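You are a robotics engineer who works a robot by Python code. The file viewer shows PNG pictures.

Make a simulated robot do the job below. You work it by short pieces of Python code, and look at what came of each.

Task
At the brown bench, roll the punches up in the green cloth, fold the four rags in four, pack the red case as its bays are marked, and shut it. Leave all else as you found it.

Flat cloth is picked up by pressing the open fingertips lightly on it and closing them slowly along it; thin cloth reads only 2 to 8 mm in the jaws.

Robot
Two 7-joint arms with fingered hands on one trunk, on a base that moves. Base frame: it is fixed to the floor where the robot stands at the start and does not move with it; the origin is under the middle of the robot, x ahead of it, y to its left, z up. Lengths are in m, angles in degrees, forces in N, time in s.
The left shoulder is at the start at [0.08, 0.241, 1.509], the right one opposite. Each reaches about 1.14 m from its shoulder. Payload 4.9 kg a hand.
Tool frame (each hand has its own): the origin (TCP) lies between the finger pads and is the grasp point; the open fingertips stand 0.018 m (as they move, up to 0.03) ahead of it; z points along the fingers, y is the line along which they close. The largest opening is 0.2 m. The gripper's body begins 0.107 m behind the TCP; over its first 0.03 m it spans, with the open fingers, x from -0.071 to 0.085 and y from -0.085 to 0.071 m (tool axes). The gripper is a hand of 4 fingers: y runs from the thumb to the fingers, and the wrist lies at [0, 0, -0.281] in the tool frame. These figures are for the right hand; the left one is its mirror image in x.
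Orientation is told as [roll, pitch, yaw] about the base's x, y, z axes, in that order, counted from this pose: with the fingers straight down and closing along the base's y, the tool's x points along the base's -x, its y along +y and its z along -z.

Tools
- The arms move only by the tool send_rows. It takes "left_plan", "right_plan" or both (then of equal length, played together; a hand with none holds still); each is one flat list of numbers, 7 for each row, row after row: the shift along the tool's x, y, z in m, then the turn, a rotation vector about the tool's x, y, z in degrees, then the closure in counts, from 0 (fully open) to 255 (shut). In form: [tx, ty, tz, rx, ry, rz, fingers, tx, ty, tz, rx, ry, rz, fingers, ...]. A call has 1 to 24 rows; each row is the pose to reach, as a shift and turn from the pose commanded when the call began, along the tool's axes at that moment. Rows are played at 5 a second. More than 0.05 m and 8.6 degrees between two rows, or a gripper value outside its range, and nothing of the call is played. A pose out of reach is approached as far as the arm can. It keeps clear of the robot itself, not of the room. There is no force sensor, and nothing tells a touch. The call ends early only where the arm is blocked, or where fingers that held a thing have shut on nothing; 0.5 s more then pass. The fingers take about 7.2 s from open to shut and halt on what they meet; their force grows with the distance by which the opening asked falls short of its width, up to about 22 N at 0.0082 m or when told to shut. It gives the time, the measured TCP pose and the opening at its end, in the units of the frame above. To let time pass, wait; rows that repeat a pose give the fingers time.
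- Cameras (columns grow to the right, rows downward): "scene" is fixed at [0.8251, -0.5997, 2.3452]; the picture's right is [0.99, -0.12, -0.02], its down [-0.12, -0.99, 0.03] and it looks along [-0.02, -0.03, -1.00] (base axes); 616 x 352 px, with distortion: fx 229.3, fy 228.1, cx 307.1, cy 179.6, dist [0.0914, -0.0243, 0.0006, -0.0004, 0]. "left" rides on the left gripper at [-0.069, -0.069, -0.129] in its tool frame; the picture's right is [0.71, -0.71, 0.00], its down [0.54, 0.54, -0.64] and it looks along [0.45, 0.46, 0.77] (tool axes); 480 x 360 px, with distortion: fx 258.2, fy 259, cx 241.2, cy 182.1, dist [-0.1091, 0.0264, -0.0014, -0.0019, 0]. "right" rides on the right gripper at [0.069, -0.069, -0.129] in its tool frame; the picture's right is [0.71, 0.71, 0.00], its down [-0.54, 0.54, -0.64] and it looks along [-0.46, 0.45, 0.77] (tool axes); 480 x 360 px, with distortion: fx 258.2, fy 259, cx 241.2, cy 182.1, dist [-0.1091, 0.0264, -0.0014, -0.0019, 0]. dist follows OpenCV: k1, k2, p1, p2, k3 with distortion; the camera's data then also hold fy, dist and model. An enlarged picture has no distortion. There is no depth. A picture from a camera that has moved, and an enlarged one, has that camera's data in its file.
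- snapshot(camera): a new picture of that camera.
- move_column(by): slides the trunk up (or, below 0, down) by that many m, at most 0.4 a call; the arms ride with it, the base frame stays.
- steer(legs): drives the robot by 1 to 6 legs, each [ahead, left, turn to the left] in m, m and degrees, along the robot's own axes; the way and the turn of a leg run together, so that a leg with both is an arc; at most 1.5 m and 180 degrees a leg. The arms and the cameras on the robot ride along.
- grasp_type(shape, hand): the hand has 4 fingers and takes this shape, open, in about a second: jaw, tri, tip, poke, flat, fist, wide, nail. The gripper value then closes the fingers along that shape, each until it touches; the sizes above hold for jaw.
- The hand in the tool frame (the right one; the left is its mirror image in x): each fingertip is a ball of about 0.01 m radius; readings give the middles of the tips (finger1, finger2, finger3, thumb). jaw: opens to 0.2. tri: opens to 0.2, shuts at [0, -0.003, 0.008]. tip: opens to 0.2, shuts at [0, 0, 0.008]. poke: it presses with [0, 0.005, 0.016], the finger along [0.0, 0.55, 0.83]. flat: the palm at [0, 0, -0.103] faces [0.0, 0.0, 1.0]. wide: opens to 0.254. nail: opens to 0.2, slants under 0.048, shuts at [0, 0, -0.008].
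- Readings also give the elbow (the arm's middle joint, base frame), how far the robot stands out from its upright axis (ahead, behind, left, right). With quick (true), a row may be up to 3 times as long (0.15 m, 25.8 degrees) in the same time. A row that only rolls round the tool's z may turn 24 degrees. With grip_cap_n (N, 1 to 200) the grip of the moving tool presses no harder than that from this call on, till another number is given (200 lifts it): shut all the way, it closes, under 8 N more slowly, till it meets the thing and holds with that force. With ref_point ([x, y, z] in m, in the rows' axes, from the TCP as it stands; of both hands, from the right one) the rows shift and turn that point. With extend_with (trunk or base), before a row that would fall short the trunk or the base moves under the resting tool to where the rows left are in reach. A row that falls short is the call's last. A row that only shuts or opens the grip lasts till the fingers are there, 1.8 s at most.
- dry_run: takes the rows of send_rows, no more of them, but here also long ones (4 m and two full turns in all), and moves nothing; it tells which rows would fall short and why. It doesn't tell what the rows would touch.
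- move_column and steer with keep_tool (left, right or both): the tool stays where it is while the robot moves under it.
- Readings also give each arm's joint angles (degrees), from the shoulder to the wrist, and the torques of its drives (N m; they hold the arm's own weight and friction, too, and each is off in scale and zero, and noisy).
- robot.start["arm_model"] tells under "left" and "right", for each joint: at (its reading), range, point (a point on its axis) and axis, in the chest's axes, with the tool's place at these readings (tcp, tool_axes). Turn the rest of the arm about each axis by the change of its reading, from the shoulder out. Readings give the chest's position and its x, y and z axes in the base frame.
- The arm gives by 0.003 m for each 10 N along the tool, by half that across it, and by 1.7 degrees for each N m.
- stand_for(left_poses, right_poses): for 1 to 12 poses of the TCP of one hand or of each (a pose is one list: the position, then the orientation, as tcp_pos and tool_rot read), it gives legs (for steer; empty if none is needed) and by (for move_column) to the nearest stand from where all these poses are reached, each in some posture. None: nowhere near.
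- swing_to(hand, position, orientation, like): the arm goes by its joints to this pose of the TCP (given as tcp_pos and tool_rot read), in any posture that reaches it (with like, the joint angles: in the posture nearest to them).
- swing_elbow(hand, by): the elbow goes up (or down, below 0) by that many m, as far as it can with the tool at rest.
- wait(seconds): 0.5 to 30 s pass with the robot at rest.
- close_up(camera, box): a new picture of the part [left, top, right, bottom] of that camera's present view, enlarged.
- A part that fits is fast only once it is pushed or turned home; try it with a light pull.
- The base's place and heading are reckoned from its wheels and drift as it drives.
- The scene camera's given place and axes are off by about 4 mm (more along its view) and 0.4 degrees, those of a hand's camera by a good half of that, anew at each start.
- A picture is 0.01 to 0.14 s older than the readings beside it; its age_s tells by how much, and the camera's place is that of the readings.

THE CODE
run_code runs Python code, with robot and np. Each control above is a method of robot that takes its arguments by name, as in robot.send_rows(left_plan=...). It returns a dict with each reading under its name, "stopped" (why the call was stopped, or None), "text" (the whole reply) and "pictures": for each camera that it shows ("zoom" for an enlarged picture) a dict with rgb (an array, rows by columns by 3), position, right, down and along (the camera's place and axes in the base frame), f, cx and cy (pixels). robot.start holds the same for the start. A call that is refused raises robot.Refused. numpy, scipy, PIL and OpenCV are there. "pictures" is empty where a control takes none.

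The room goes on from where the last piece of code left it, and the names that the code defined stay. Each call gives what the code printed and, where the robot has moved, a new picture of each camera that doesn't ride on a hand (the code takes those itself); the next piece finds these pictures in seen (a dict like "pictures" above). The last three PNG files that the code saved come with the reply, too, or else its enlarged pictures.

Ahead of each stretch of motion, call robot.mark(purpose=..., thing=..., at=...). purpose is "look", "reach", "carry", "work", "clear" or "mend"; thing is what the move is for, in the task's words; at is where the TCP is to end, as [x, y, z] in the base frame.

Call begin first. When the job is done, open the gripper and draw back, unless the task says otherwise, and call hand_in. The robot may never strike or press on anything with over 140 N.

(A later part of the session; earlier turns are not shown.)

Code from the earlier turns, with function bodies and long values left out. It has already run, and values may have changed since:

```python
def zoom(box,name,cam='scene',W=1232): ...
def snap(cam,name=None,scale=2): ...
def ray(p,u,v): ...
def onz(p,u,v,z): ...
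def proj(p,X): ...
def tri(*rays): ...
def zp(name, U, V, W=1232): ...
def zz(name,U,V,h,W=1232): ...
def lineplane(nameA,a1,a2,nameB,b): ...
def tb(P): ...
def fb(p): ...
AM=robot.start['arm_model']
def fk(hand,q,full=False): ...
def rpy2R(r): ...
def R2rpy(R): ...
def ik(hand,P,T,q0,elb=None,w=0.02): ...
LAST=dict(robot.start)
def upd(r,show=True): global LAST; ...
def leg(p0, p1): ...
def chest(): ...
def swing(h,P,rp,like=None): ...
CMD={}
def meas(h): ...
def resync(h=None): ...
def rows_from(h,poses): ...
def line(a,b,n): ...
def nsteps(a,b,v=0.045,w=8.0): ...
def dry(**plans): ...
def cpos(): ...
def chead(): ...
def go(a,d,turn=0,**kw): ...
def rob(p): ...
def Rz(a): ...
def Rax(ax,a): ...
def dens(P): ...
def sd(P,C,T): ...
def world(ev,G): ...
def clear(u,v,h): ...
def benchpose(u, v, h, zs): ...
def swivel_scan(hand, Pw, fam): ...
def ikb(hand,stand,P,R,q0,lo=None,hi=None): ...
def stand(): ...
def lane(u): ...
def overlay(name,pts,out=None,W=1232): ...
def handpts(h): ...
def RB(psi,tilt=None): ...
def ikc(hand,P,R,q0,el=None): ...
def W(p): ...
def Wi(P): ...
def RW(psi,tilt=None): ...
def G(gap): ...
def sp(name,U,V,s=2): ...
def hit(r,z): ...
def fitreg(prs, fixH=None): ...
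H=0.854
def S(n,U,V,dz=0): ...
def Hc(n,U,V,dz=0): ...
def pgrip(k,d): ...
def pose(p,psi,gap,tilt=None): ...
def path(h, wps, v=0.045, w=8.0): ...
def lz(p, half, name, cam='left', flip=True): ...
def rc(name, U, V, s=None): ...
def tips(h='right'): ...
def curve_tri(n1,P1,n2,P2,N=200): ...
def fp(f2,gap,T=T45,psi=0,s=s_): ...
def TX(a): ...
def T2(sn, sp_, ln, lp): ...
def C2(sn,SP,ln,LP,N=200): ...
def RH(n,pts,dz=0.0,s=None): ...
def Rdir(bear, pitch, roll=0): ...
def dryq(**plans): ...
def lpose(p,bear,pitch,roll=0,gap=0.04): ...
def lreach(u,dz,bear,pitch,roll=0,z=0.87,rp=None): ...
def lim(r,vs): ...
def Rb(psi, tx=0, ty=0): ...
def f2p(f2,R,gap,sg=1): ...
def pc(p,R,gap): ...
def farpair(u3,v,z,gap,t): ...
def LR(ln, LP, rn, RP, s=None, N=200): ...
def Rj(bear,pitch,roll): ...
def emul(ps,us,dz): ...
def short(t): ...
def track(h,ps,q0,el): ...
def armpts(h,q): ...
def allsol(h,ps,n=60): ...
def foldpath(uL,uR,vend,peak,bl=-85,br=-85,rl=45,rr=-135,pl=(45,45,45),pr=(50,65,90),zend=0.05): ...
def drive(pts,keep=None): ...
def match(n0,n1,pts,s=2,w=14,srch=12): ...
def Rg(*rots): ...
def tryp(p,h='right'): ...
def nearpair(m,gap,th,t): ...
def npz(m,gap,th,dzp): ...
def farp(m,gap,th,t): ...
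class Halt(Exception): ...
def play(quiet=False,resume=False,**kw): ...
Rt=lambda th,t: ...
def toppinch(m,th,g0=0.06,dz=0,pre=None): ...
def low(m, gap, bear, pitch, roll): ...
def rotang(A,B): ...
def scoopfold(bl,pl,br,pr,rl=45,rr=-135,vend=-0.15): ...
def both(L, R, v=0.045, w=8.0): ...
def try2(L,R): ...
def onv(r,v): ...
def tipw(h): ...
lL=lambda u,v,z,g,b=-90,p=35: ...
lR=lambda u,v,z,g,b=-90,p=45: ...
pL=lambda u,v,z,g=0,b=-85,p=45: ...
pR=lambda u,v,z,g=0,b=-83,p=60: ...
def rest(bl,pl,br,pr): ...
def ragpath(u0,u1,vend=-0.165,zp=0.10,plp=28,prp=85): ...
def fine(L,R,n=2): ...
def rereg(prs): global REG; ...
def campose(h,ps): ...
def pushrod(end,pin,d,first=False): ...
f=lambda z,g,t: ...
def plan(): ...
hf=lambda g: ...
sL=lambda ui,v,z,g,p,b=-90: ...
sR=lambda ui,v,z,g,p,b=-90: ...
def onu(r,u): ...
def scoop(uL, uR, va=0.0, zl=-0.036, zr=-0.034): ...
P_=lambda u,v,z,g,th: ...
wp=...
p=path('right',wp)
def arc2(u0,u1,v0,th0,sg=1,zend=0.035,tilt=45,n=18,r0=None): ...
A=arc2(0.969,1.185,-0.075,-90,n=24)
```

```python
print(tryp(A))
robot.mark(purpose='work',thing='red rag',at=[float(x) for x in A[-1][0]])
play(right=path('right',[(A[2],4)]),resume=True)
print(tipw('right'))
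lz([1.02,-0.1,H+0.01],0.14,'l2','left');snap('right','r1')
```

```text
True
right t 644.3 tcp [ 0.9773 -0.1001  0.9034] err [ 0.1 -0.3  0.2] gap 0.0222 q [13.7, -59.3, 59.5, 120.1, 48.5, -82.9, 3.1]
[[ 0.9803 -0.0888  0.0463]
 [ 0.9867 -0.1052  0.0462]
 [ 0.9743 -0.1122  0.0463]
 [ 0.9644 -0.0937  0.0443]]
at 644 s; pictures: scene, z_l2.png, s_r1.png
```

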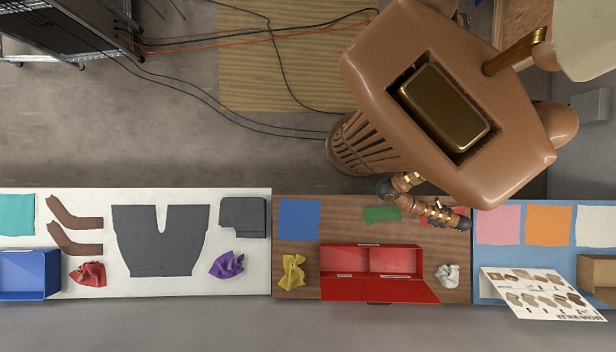

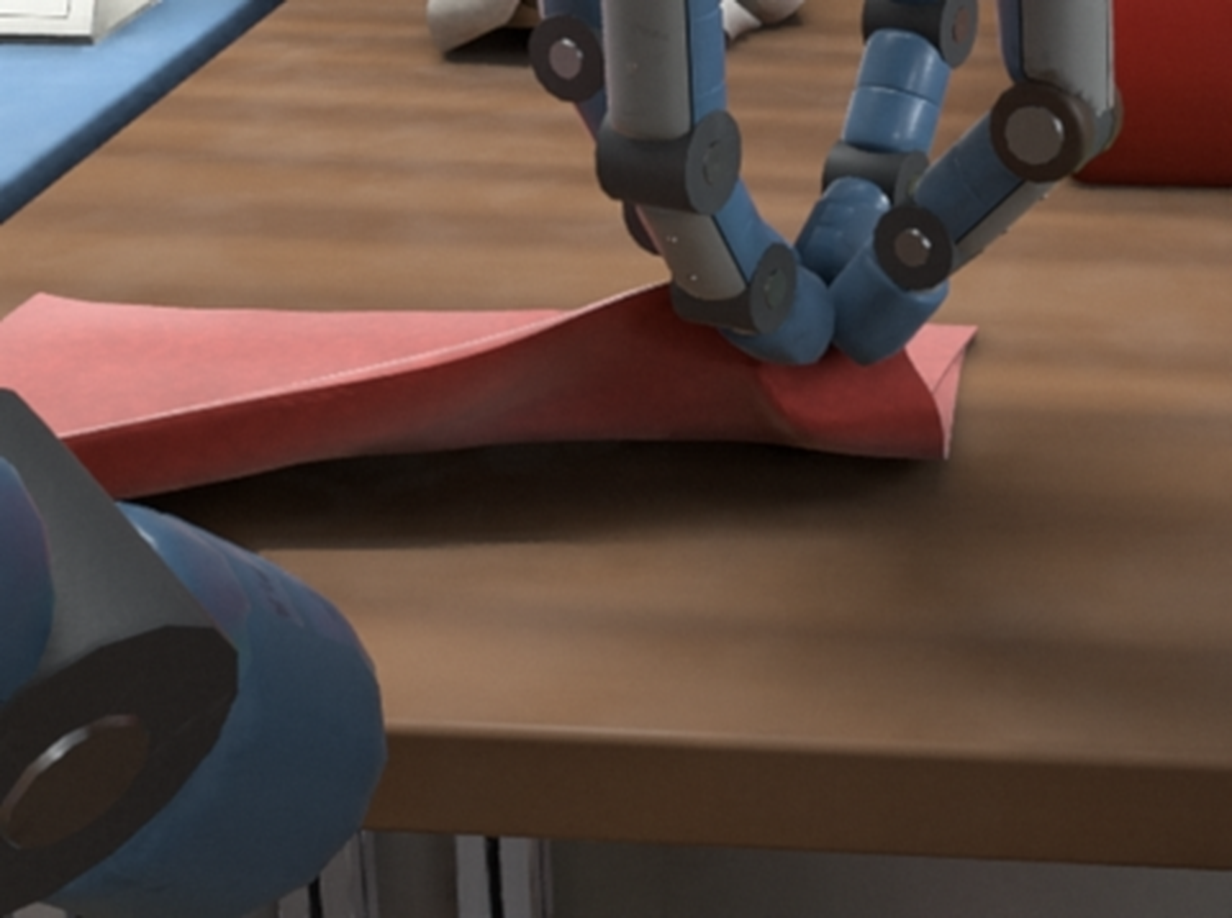

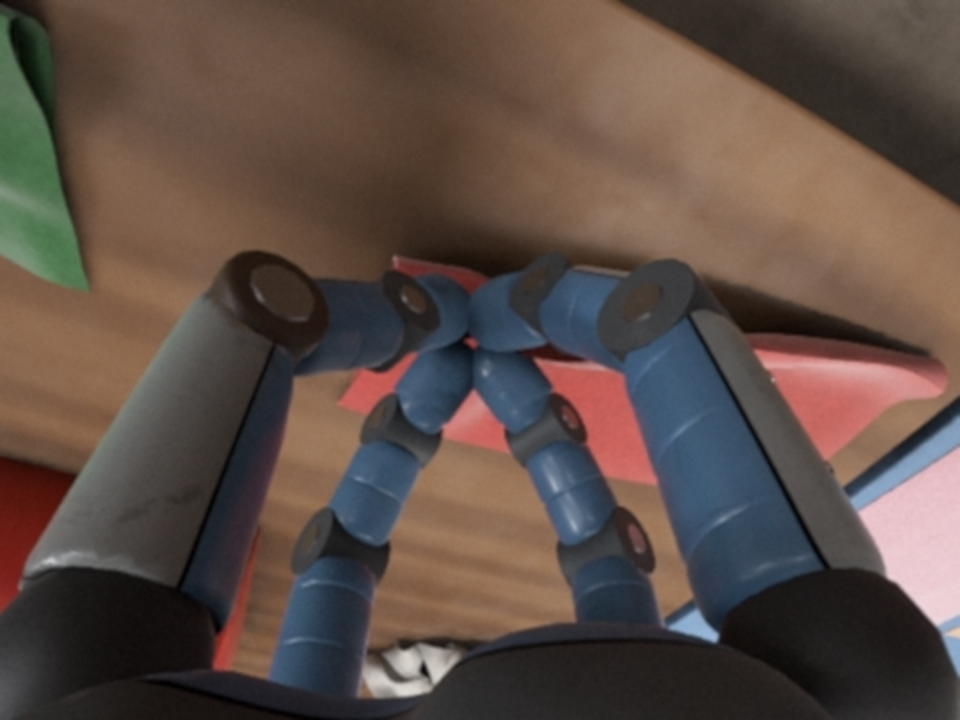

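```python
play(right=A[3:9],resume=True)
lz([1.06,-0.1,H+0.03],0.17,'l2','left');snap('right','r1');lz([1.08,-0.1,H],0.22,'a1','scene')
```

```text
right t 646.0 tcp [ 1.0361 -0.1356  0.9464] err [ 0.3 -0.6  0.3] gap 0.021 q [5.9, -53.2, 71.6, 118.3, 49.2, -93.4, -42.1]
at 646 s; pictures: scene, z_l2.png, s_r1.png, z_a1.png
```

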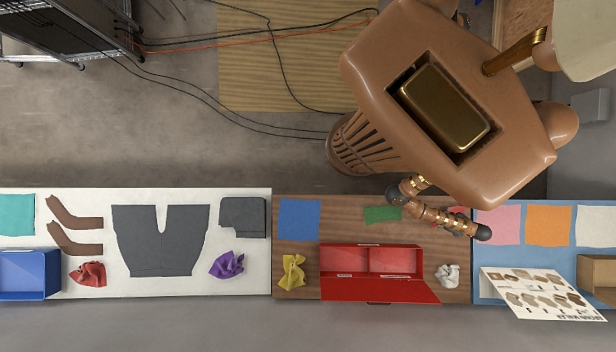

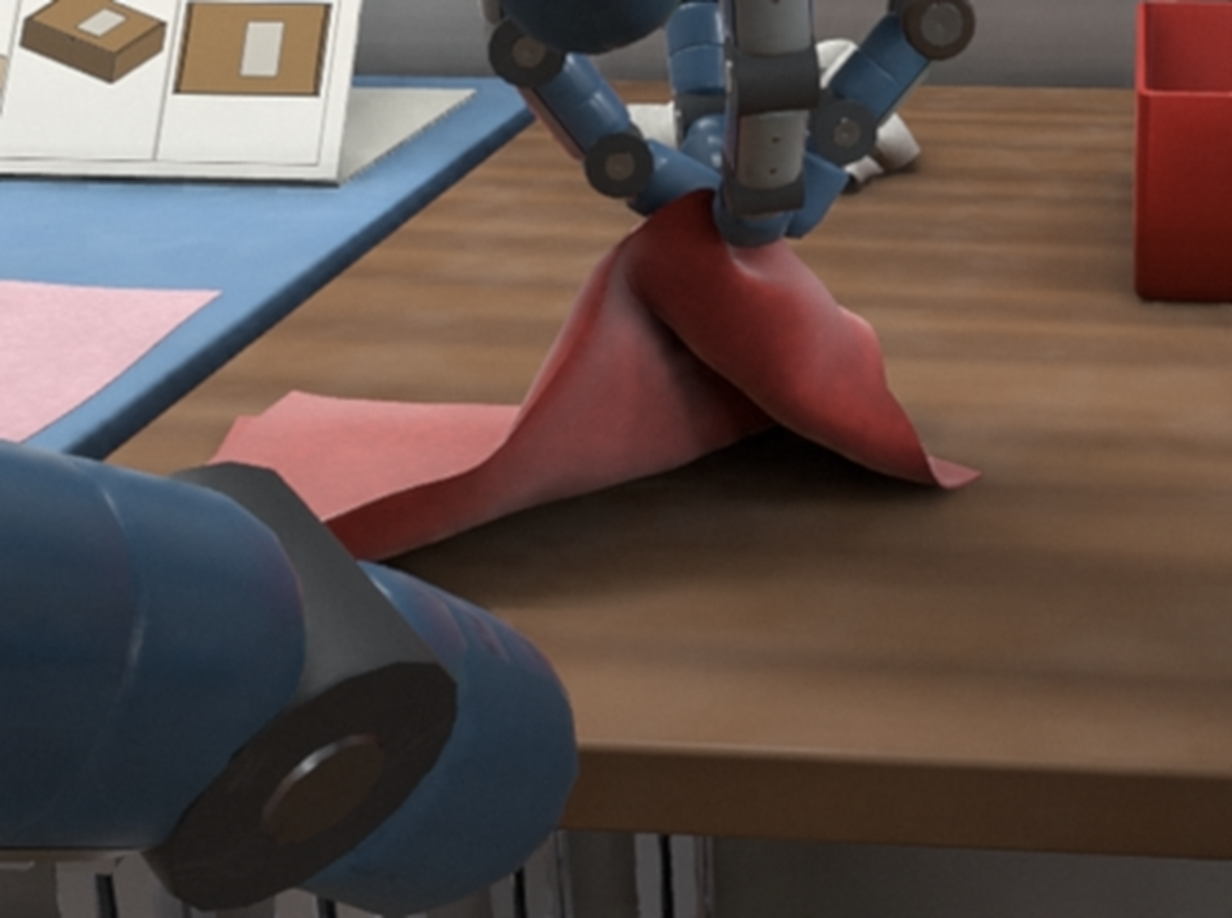

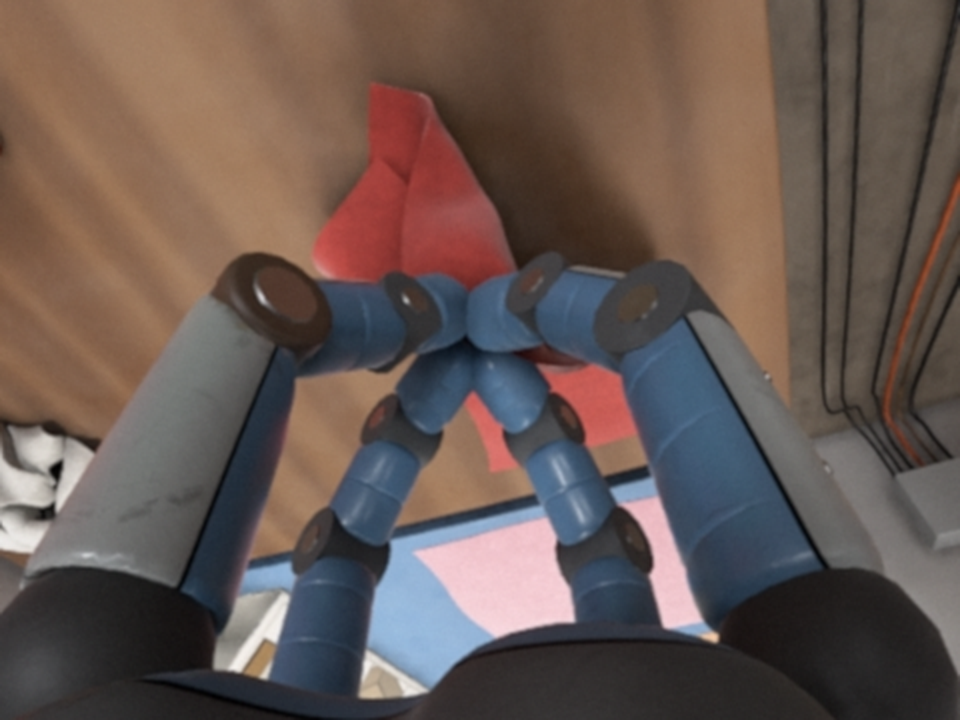

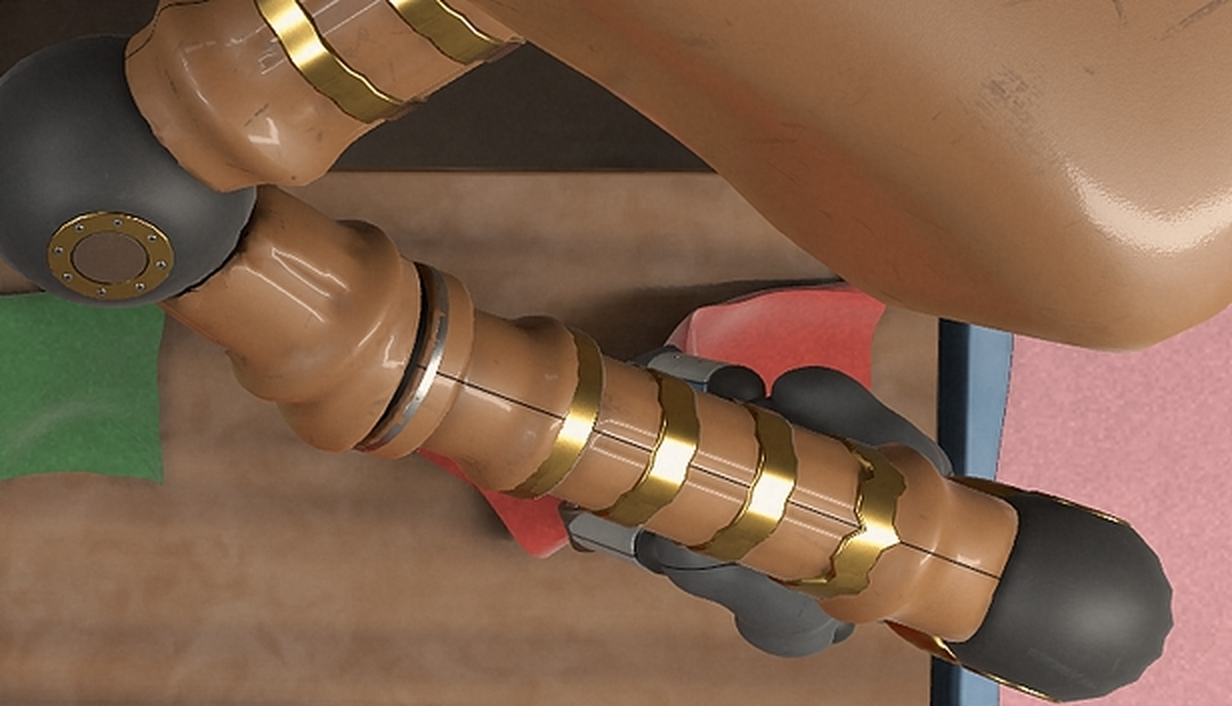

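```python
print(onv(zp('l2',490,462),-0.08),Wi(hit(zp('l2',978,473),H)),Wi(hit(zp('l2',948,488),H)))
RH('r1',[(372,85),(430,97),(382,160,0.004),(315,255,0.01)],s=2)
p=path('right',[(P_(1.055,-0.172,0.072,0,-10),3),(P_(1.078,-0.192,0.042,0,2),3)])
if tryp(p):
    play(right=p,resume=True)
    lz([1.06,-0.13,H+0.01],0.17,'l2','left');snap('right','r1');lz([1.08,-0.1,H],0.22,'a1','scene')
```

```text
[ 1.0921 -0.08    0.0312] [ 0.9661 -0.1509  0.854 ] [ 0.9741 -0.1396  0.854 ]
(372, 85) [ 0.9664 -0.154 ]
(430, 97) [ 0.9795 -0.1348]
(382, 160, 0.004) [ 0.9934 -0.1635]
(315, 255, 0.01) [ 1.018  -0.2114]
right t 647.8 tcp [ 1.0777 -0.1929  0.9039] err [-0.4 -0.9 -0.1] gap 0.021 q [-4.9, -53.4, 75.2, 104.4, 51.0, -86.8, -68.3]
at 648 s; pictures: scene, z_l2.png, s_r1.png, z_a1.png
```

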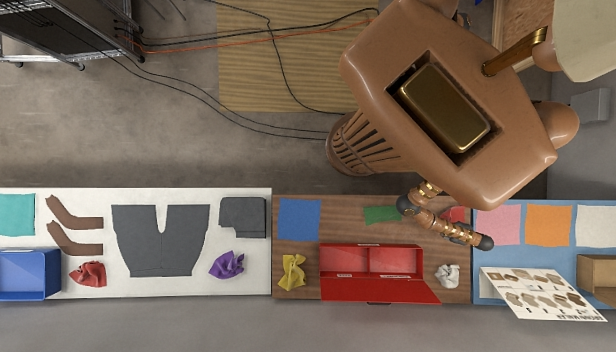

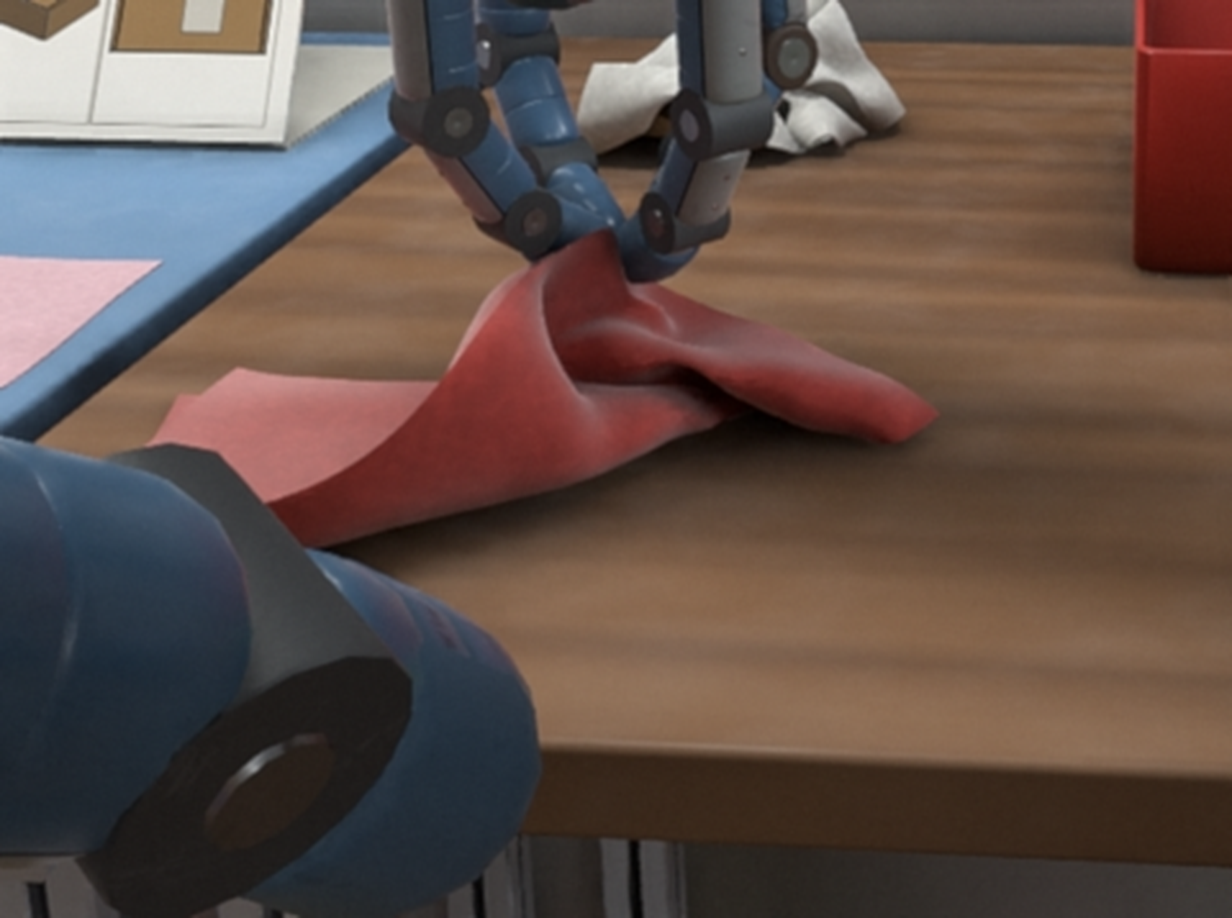

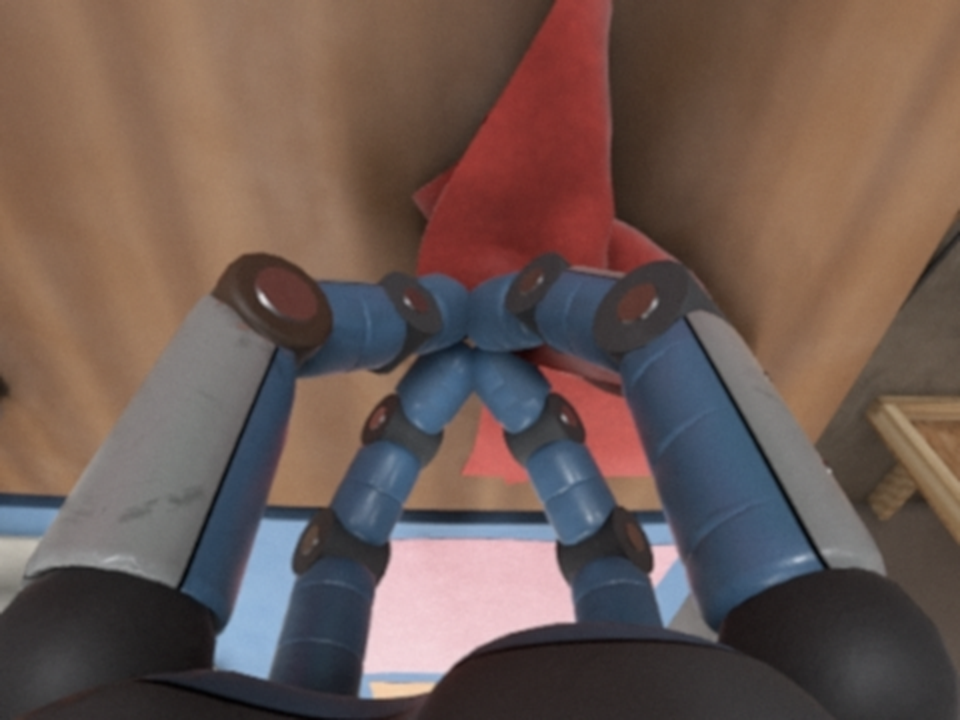

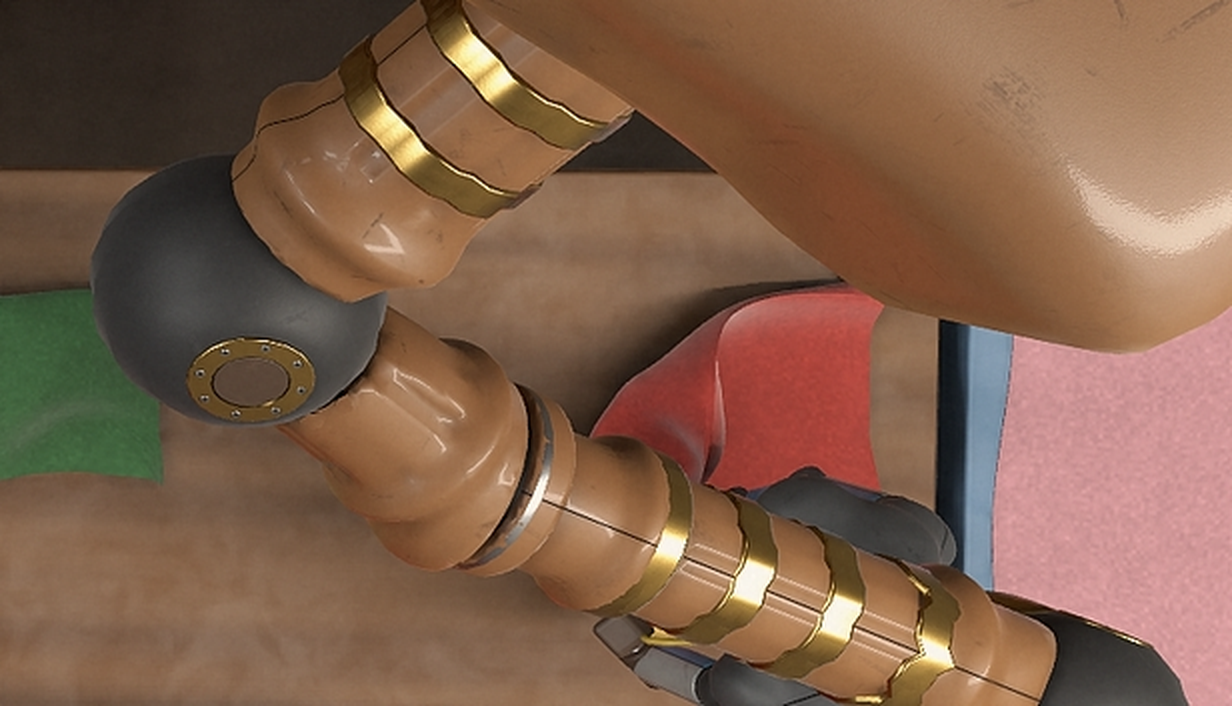

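```python
p=path('right',[(P_(1.04,-0.175,0.07,0,-20),3),(P_(0.995,-0.135,0.07,0,-50),4),(P_(0.97,-0.095,0.045,0,-78),4),(P_(0.965,-0.072,0.018,0,-90),3)])
if tryp(p):
    robot.mark(purpose='mend',thing='red rag',at=[float(x) for x in p[-1][0]])
    play(right=p,resume=True)
    lz([1.04,-0.13,H+0.01],0.17,'l2','left');snap('right','r1');lz([1.08,-0.1,H],0.22,'a1','scene')
```

```text
["right hand would fall short: row 9, 12 (row 9: the arm would meet the robot's body; short by 0.007 m and 3.0 degrees; the last pose is in reach with t"] right hand would fall short: row 9, 12 (row 9: the arm would meet the robot's body; short by 0.007 m and 3.0 degrees; the last pose is in reach with the trunk moved by -0.1 m; with extend_with the robot looks for a place from which the rows are in reach)
at 648 s; pictures: scene
```

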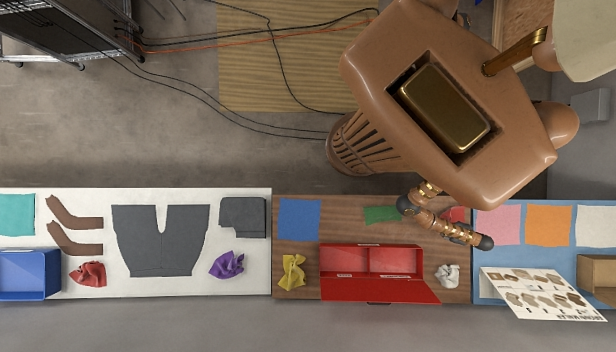

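```python
def firstok(cands,h='right'):
    for i,wp in enumerate(cands):
        p=path(h,wp)
        if tryp(p,h):print('cand',i,len(p));return p
c=[[(P_(1.04,-0.175,0.07,0,-20),3),(P_(0.995,-0.135,0.07,0,-50),5),(P_(0.972,-0.1,0.045,0,-75),6),(P_(0.968,-0.075,0.018,0,-90),6)],
   [(P_(1.04,-0.175,0.07,0,-20),3),(P_(1.0,-0.135,0.07,0,-50),6),(P_(0.975,-0.1,0.045,0,-75),7),(P_(0.969,-0.075,0.014,0,-88),8)]]
p=firstok(c)
if p:
    robot.mark(purpose='mend',thing='red rag',at=[float(x) for x in p[-1][0]])
    play(right=p,resume=True)
    lz([1.04,-0.13,H+0.01],0.17,'l2','left');snap('right','r1');lz([1.08,-0.1,H],0.22,'a1','scene')
```

```text
cand 0 20
right t 652.8 tcp [ 0.9681 -0.0752  0.8798] err [ 0.1 -0.2 -0.2] gap 0.0207 q [13.1, -62.9, 53.0, 120.9, 46.6, -76.8, 30.6]
at 653 s; pictures: scene, z_l2.png, s_r1.png, z_a1.png
```

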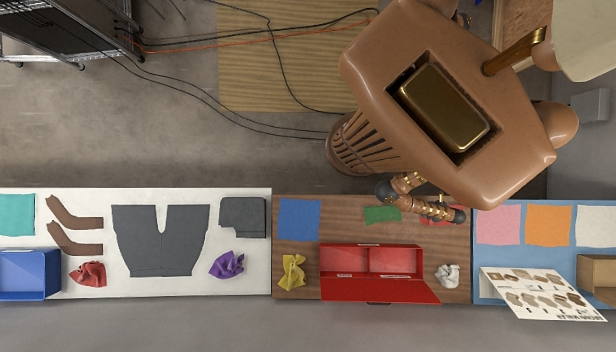

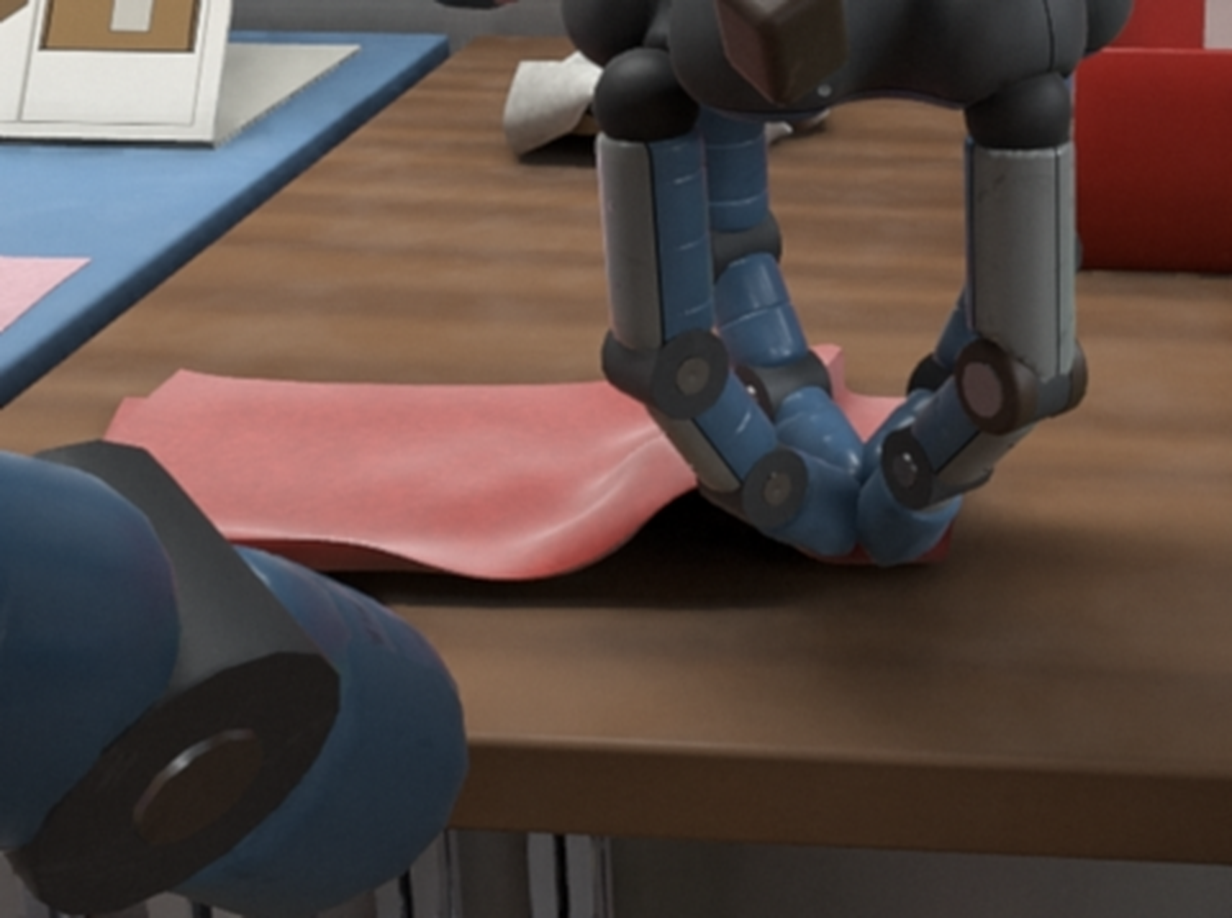

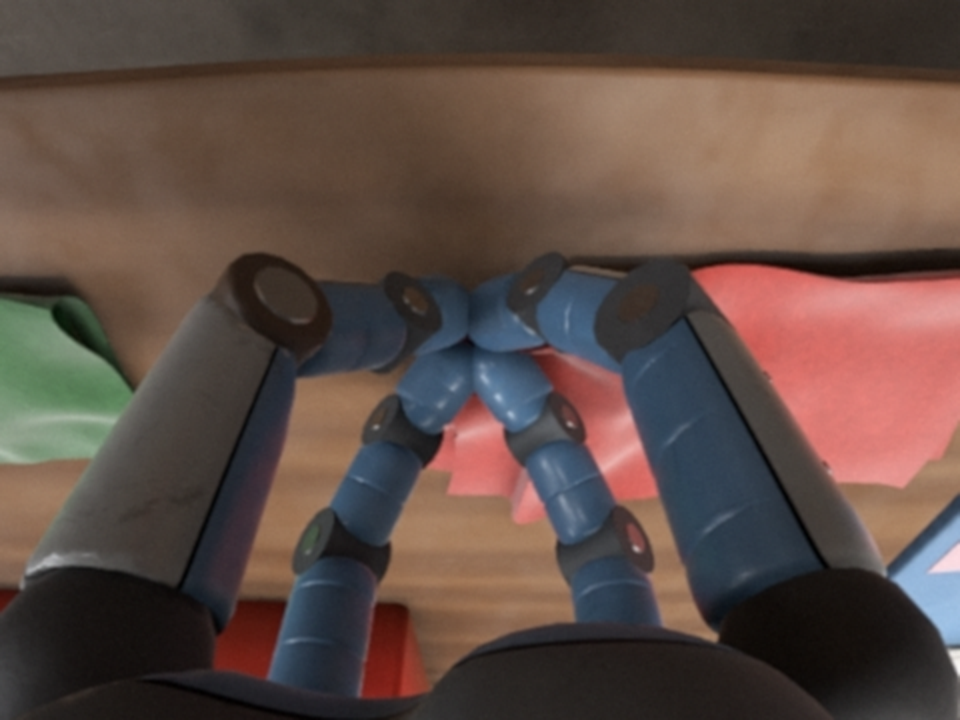

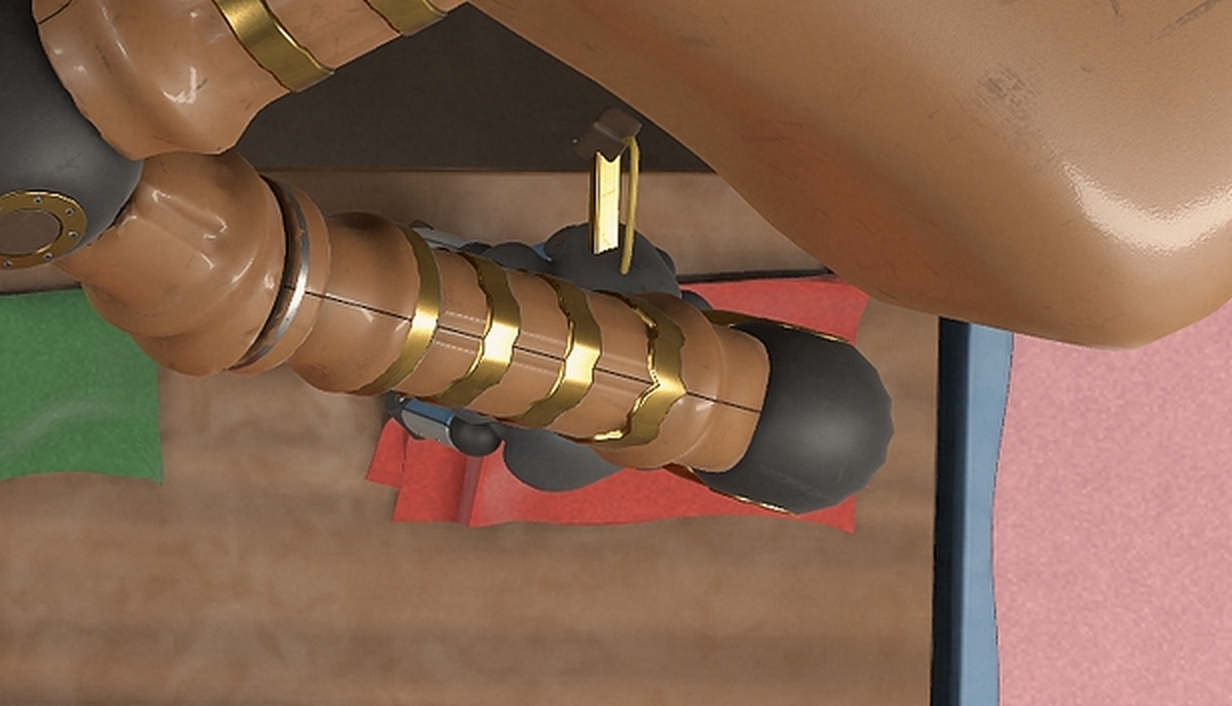

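```python
c=[[(P_(0.967,-0.073,0.016,0.036,-90),7),(P_(0.969,-0.08,0.045,0.045,-90),3),(P_(0.985,-0.12,0.09,0.07,-80),5),(P_(1.0,-0.14,0.11,0.09,-70),3)]]
p=firstok(c)
if p:
    robot.mark(purpose='clear',thing='red rag',at=[float(x) for x in p[-1][0]])
    play(right=p,resume=True)
    lz([1.04,-0.13,H+0.01],0.17,'l2','left');snap('right','r1');lz([1.08,-0.1,H],0.22,'a1','scene')
```

```text
cand 0 18
right t 657.6 tcp [ 1.0005 -0.1406  0.9722] err [ 0.4 -0.7  0.2] gap 0.0894 q [9.8, -56.4, 72.3, 121.0, 52.4, -93.8, 3.6]
at 658 s; pictures: scene, z_l2.png, s_r1.png, z_a1.png
```

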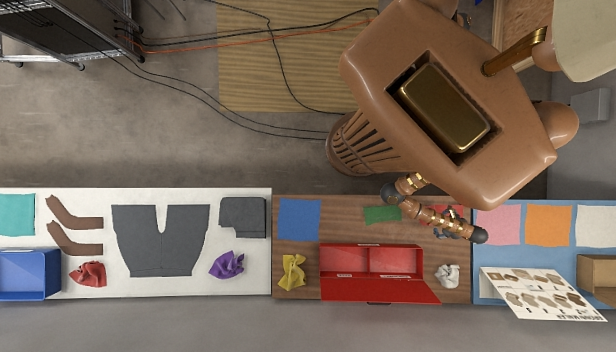

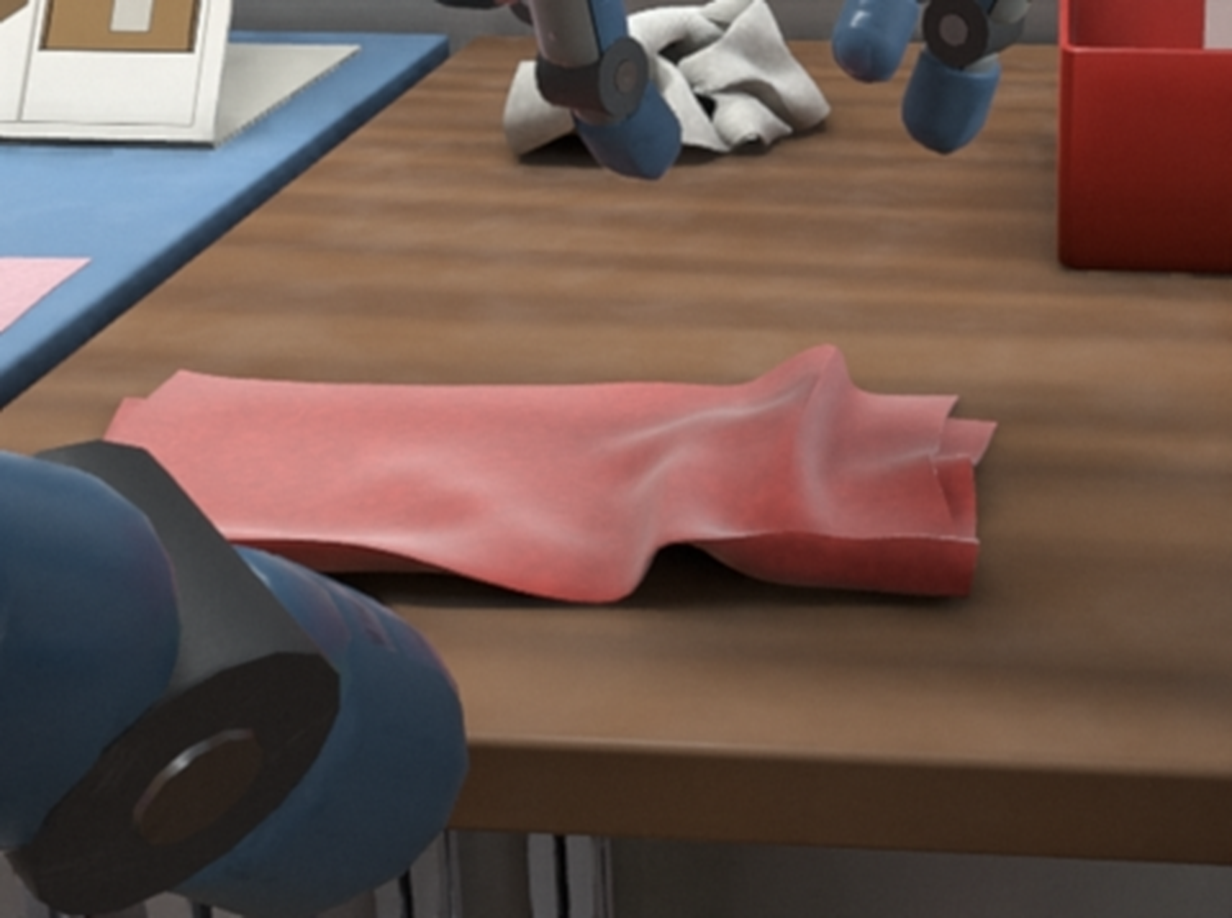

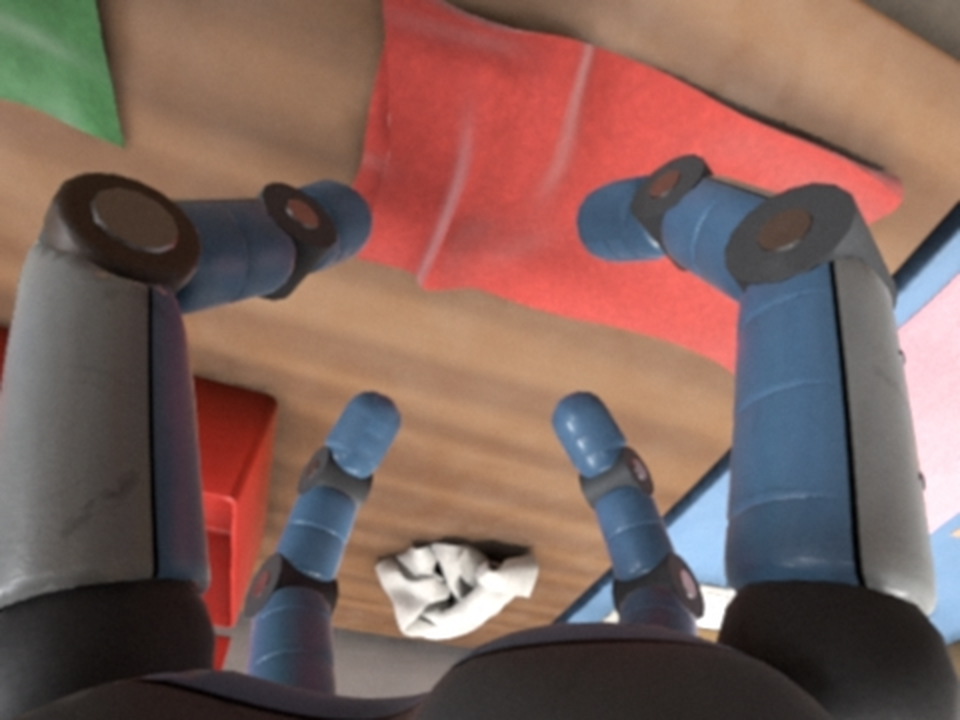

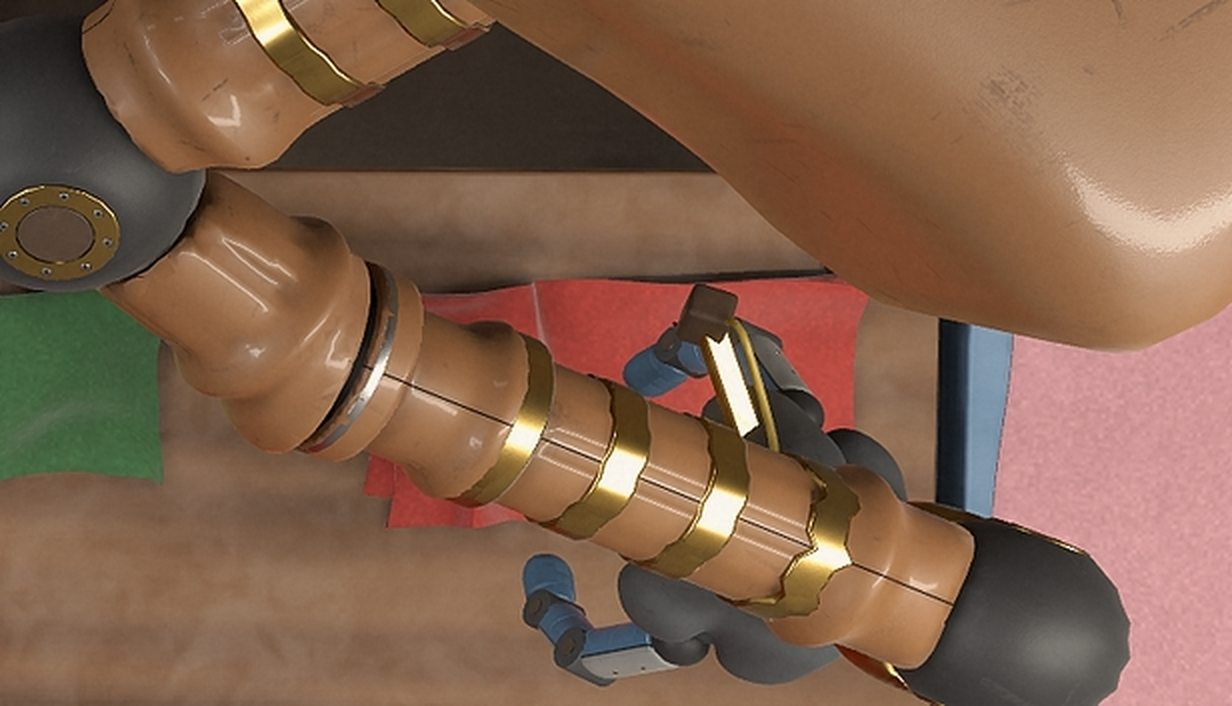

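```python
lz([0.965,-0.125,H+0.01],0.07,'l3','left');lz([0.965,-0.125,H+0.01],0.09,'r3','right',flip=False)
for p in [(997,422),(957,396),(180,371),(124,398),(968,596)]:print(p,Wi(hit(zp('l2',*p),H+0.002)).round(4))
for p in [(364,495),(386,527),(868,295),(855,400)]:print(p,S('a1',*p).round(4))
```

```text
(997, 422) [ 0.9365 -0.1696  0.856 ]
(957, 396) [ 0.9495 -0.1879  0.856 ]
(180, 371) [ 1.1954 -0.1878  0.856 ]
(124, 398) [ 1.2031 -0.1658  0.856 ]
(968, 596) [ 0.9391 -0.0651  0.856 ]
(364, 495) [ 0.9379 -0.176   0.854 ]
(386, 527) [ 0.9499 -0.1933  0.854 ]
(868, 295) [ 1.2037 -0.0669  0.854 ]
(855, 400) [ 1.1981 -0.1235  0.854 ]
at 658 s; pictures: z_l3.png, z_r3.png
```

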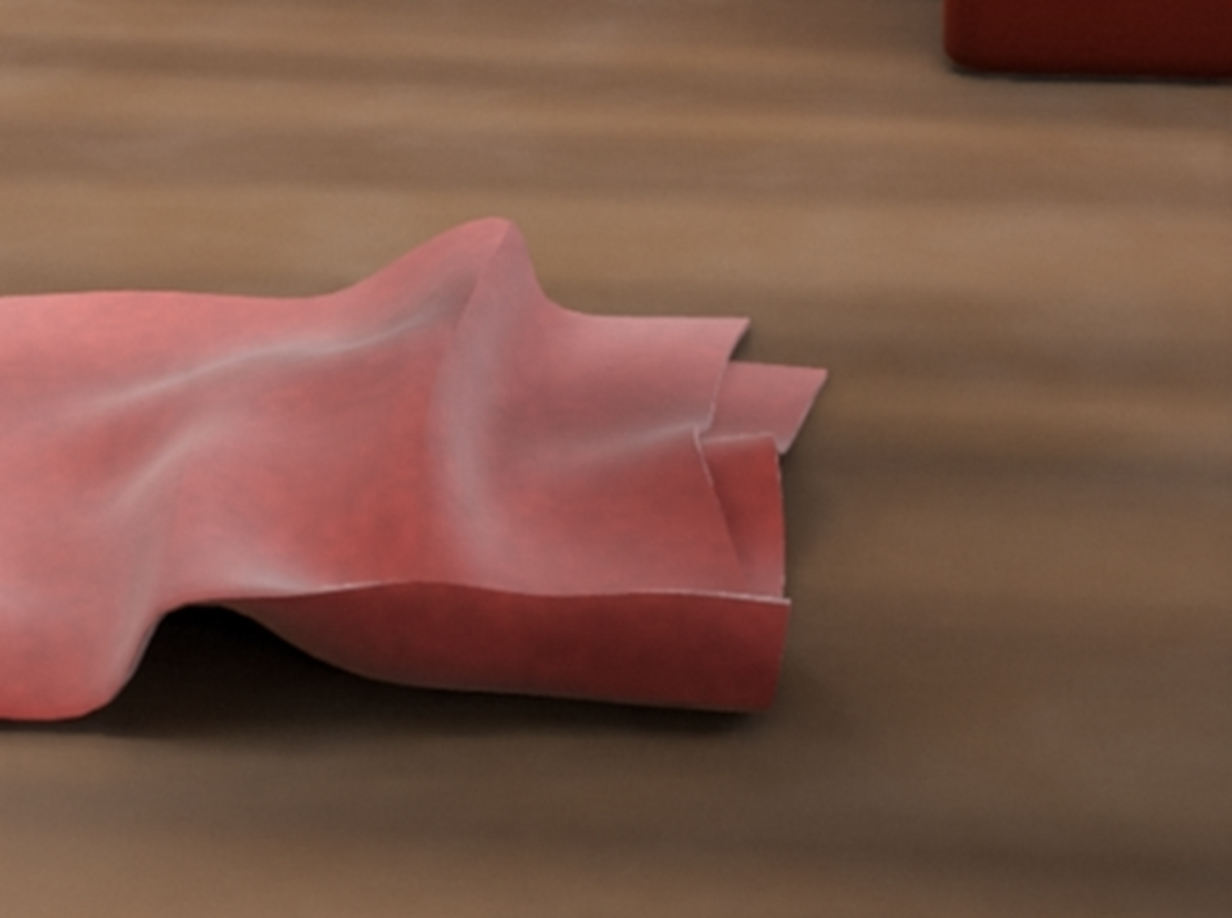

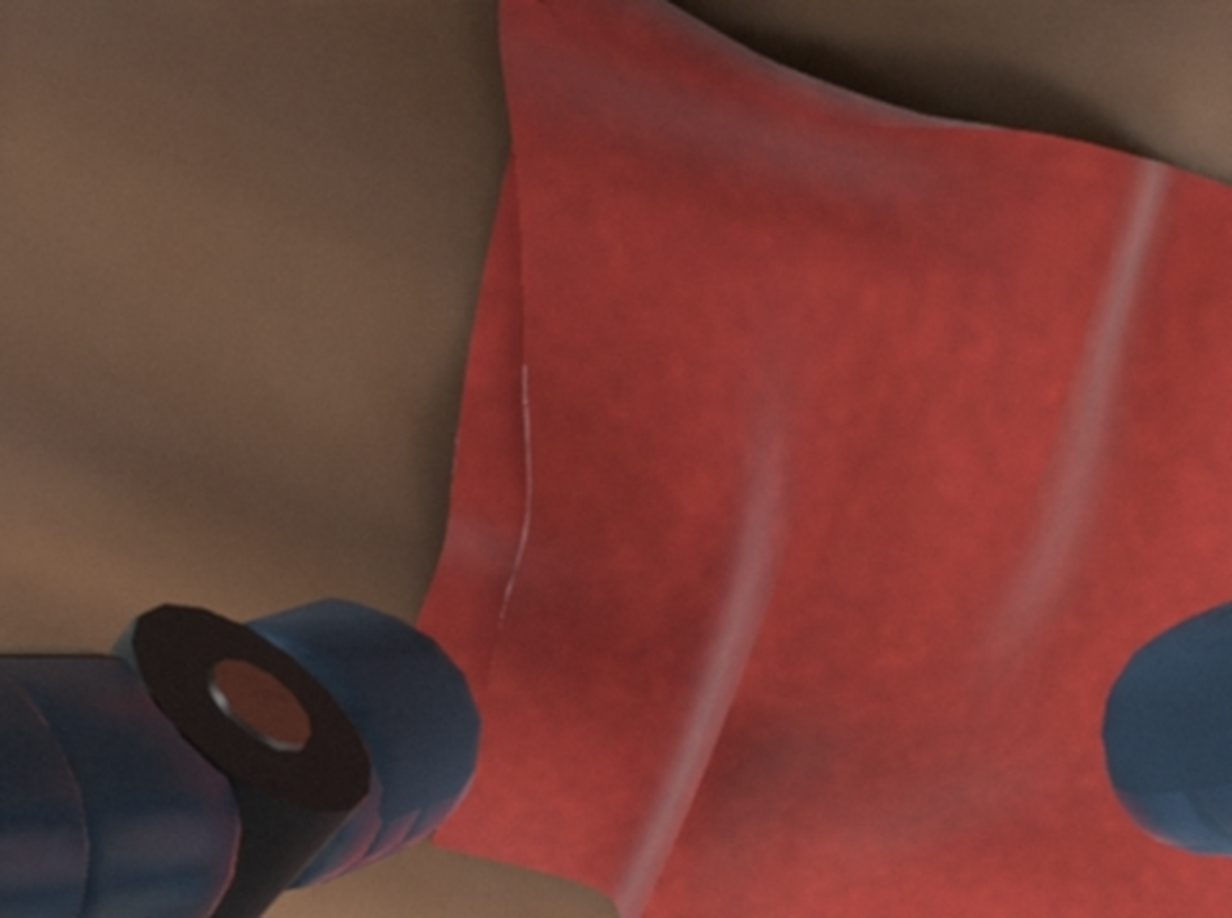

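```python
print(onu(zp('l3',772,433),0.9405),onu(zp('l3',697,430),0.952))
robot.mark(purpose='reach',thing='red rag',at=[float(x) for x in W([0.965,-0.125,H+0.016])])
r=upd(robot.grasp_type(shape='tip',hand='right'));CMD['right'][2]=0
print(r['right_fingertips'],r['right_finger_gap'])
```

```text
[ 0.9405 -0.0893  0.0286] [ 0.952  -0.1122  0.018 ]
[[0.1375, -0.0003, -0.0059], [0.0006, 0.1094, 0.0082], [-0.1385, -0.0004, -0.0066], [-0.0002, -0.1083, 0.0089]] 0.1926
at 659 s; pictures: scene
```

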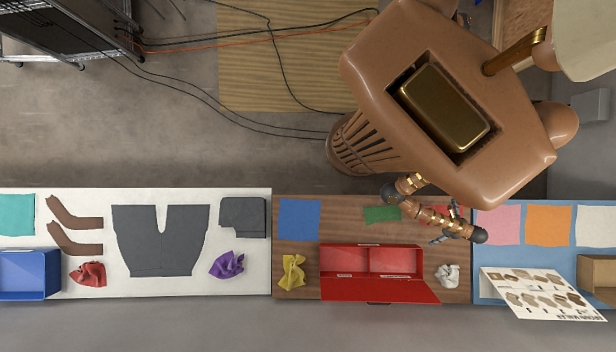

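```python
for a,b in [((772,433),(447,525)),((697,430),(528,525))]:
    X,e=tri(zp('l3',*a),rc('r3',*b));print(Wi(X)-[0,0,H],e)
def T_(ui,v,z,g,sg=1,ty=0):
    # two-finger pinch along u; ui: middle of the inner tip, which is on the +u side for sg=1
    R=Rb(-90,0,ty);d=Rax([0,1,0],ty)@[1,0,0]
    return pc(np.array([ui,v,H+z])-sg*d*(g/2+0.0095),R,g)
vv=-0.125
wp=[(T_(1.035,-0.135,0.085,0.12),12),(T_(1.0,vv,0.04,0.062),10),(T_(0.998,vv,0.012,0.06),3),(T_(0.998,vv,0.0062,0.06),2)]
p=firstok([wp])
if p:
    play(right=p,resume=True)
    print(tipw('right'));lz([0.965,-0.125,H+0.01],0.08,'l3','left');lz([0.965,-0.125,H+0.01],0.09,'r3','right',flip=False)
```

```text
[ 0.9423 -0.1385  0.0059] [0.0008950418178139033, 0.0008950418178140882]
[ 0.9533 -0.1337  0.0081] [0.00034282229436511275, 0.0003428222943651181]
cand 0 27
right t 665.0 tcp [ 0.9584 -0.1256  0.8691] err [-0.2 -0.6  0.9] gap 0.0606 q [14.3, -57.7, 59.6, 113.4, 47.9, -79.7, -24.7]
[[ 0.9576  0.0177  0.026 ]
 [ 0.9953 -0.1253  0.008 ]
 [ 0.9598 -0.2703  0.027 ]
 [ 0.9184 -0.1255  0.0072]]
at 665 s; pictures: scene, z_l3.png, z_r3.png
```

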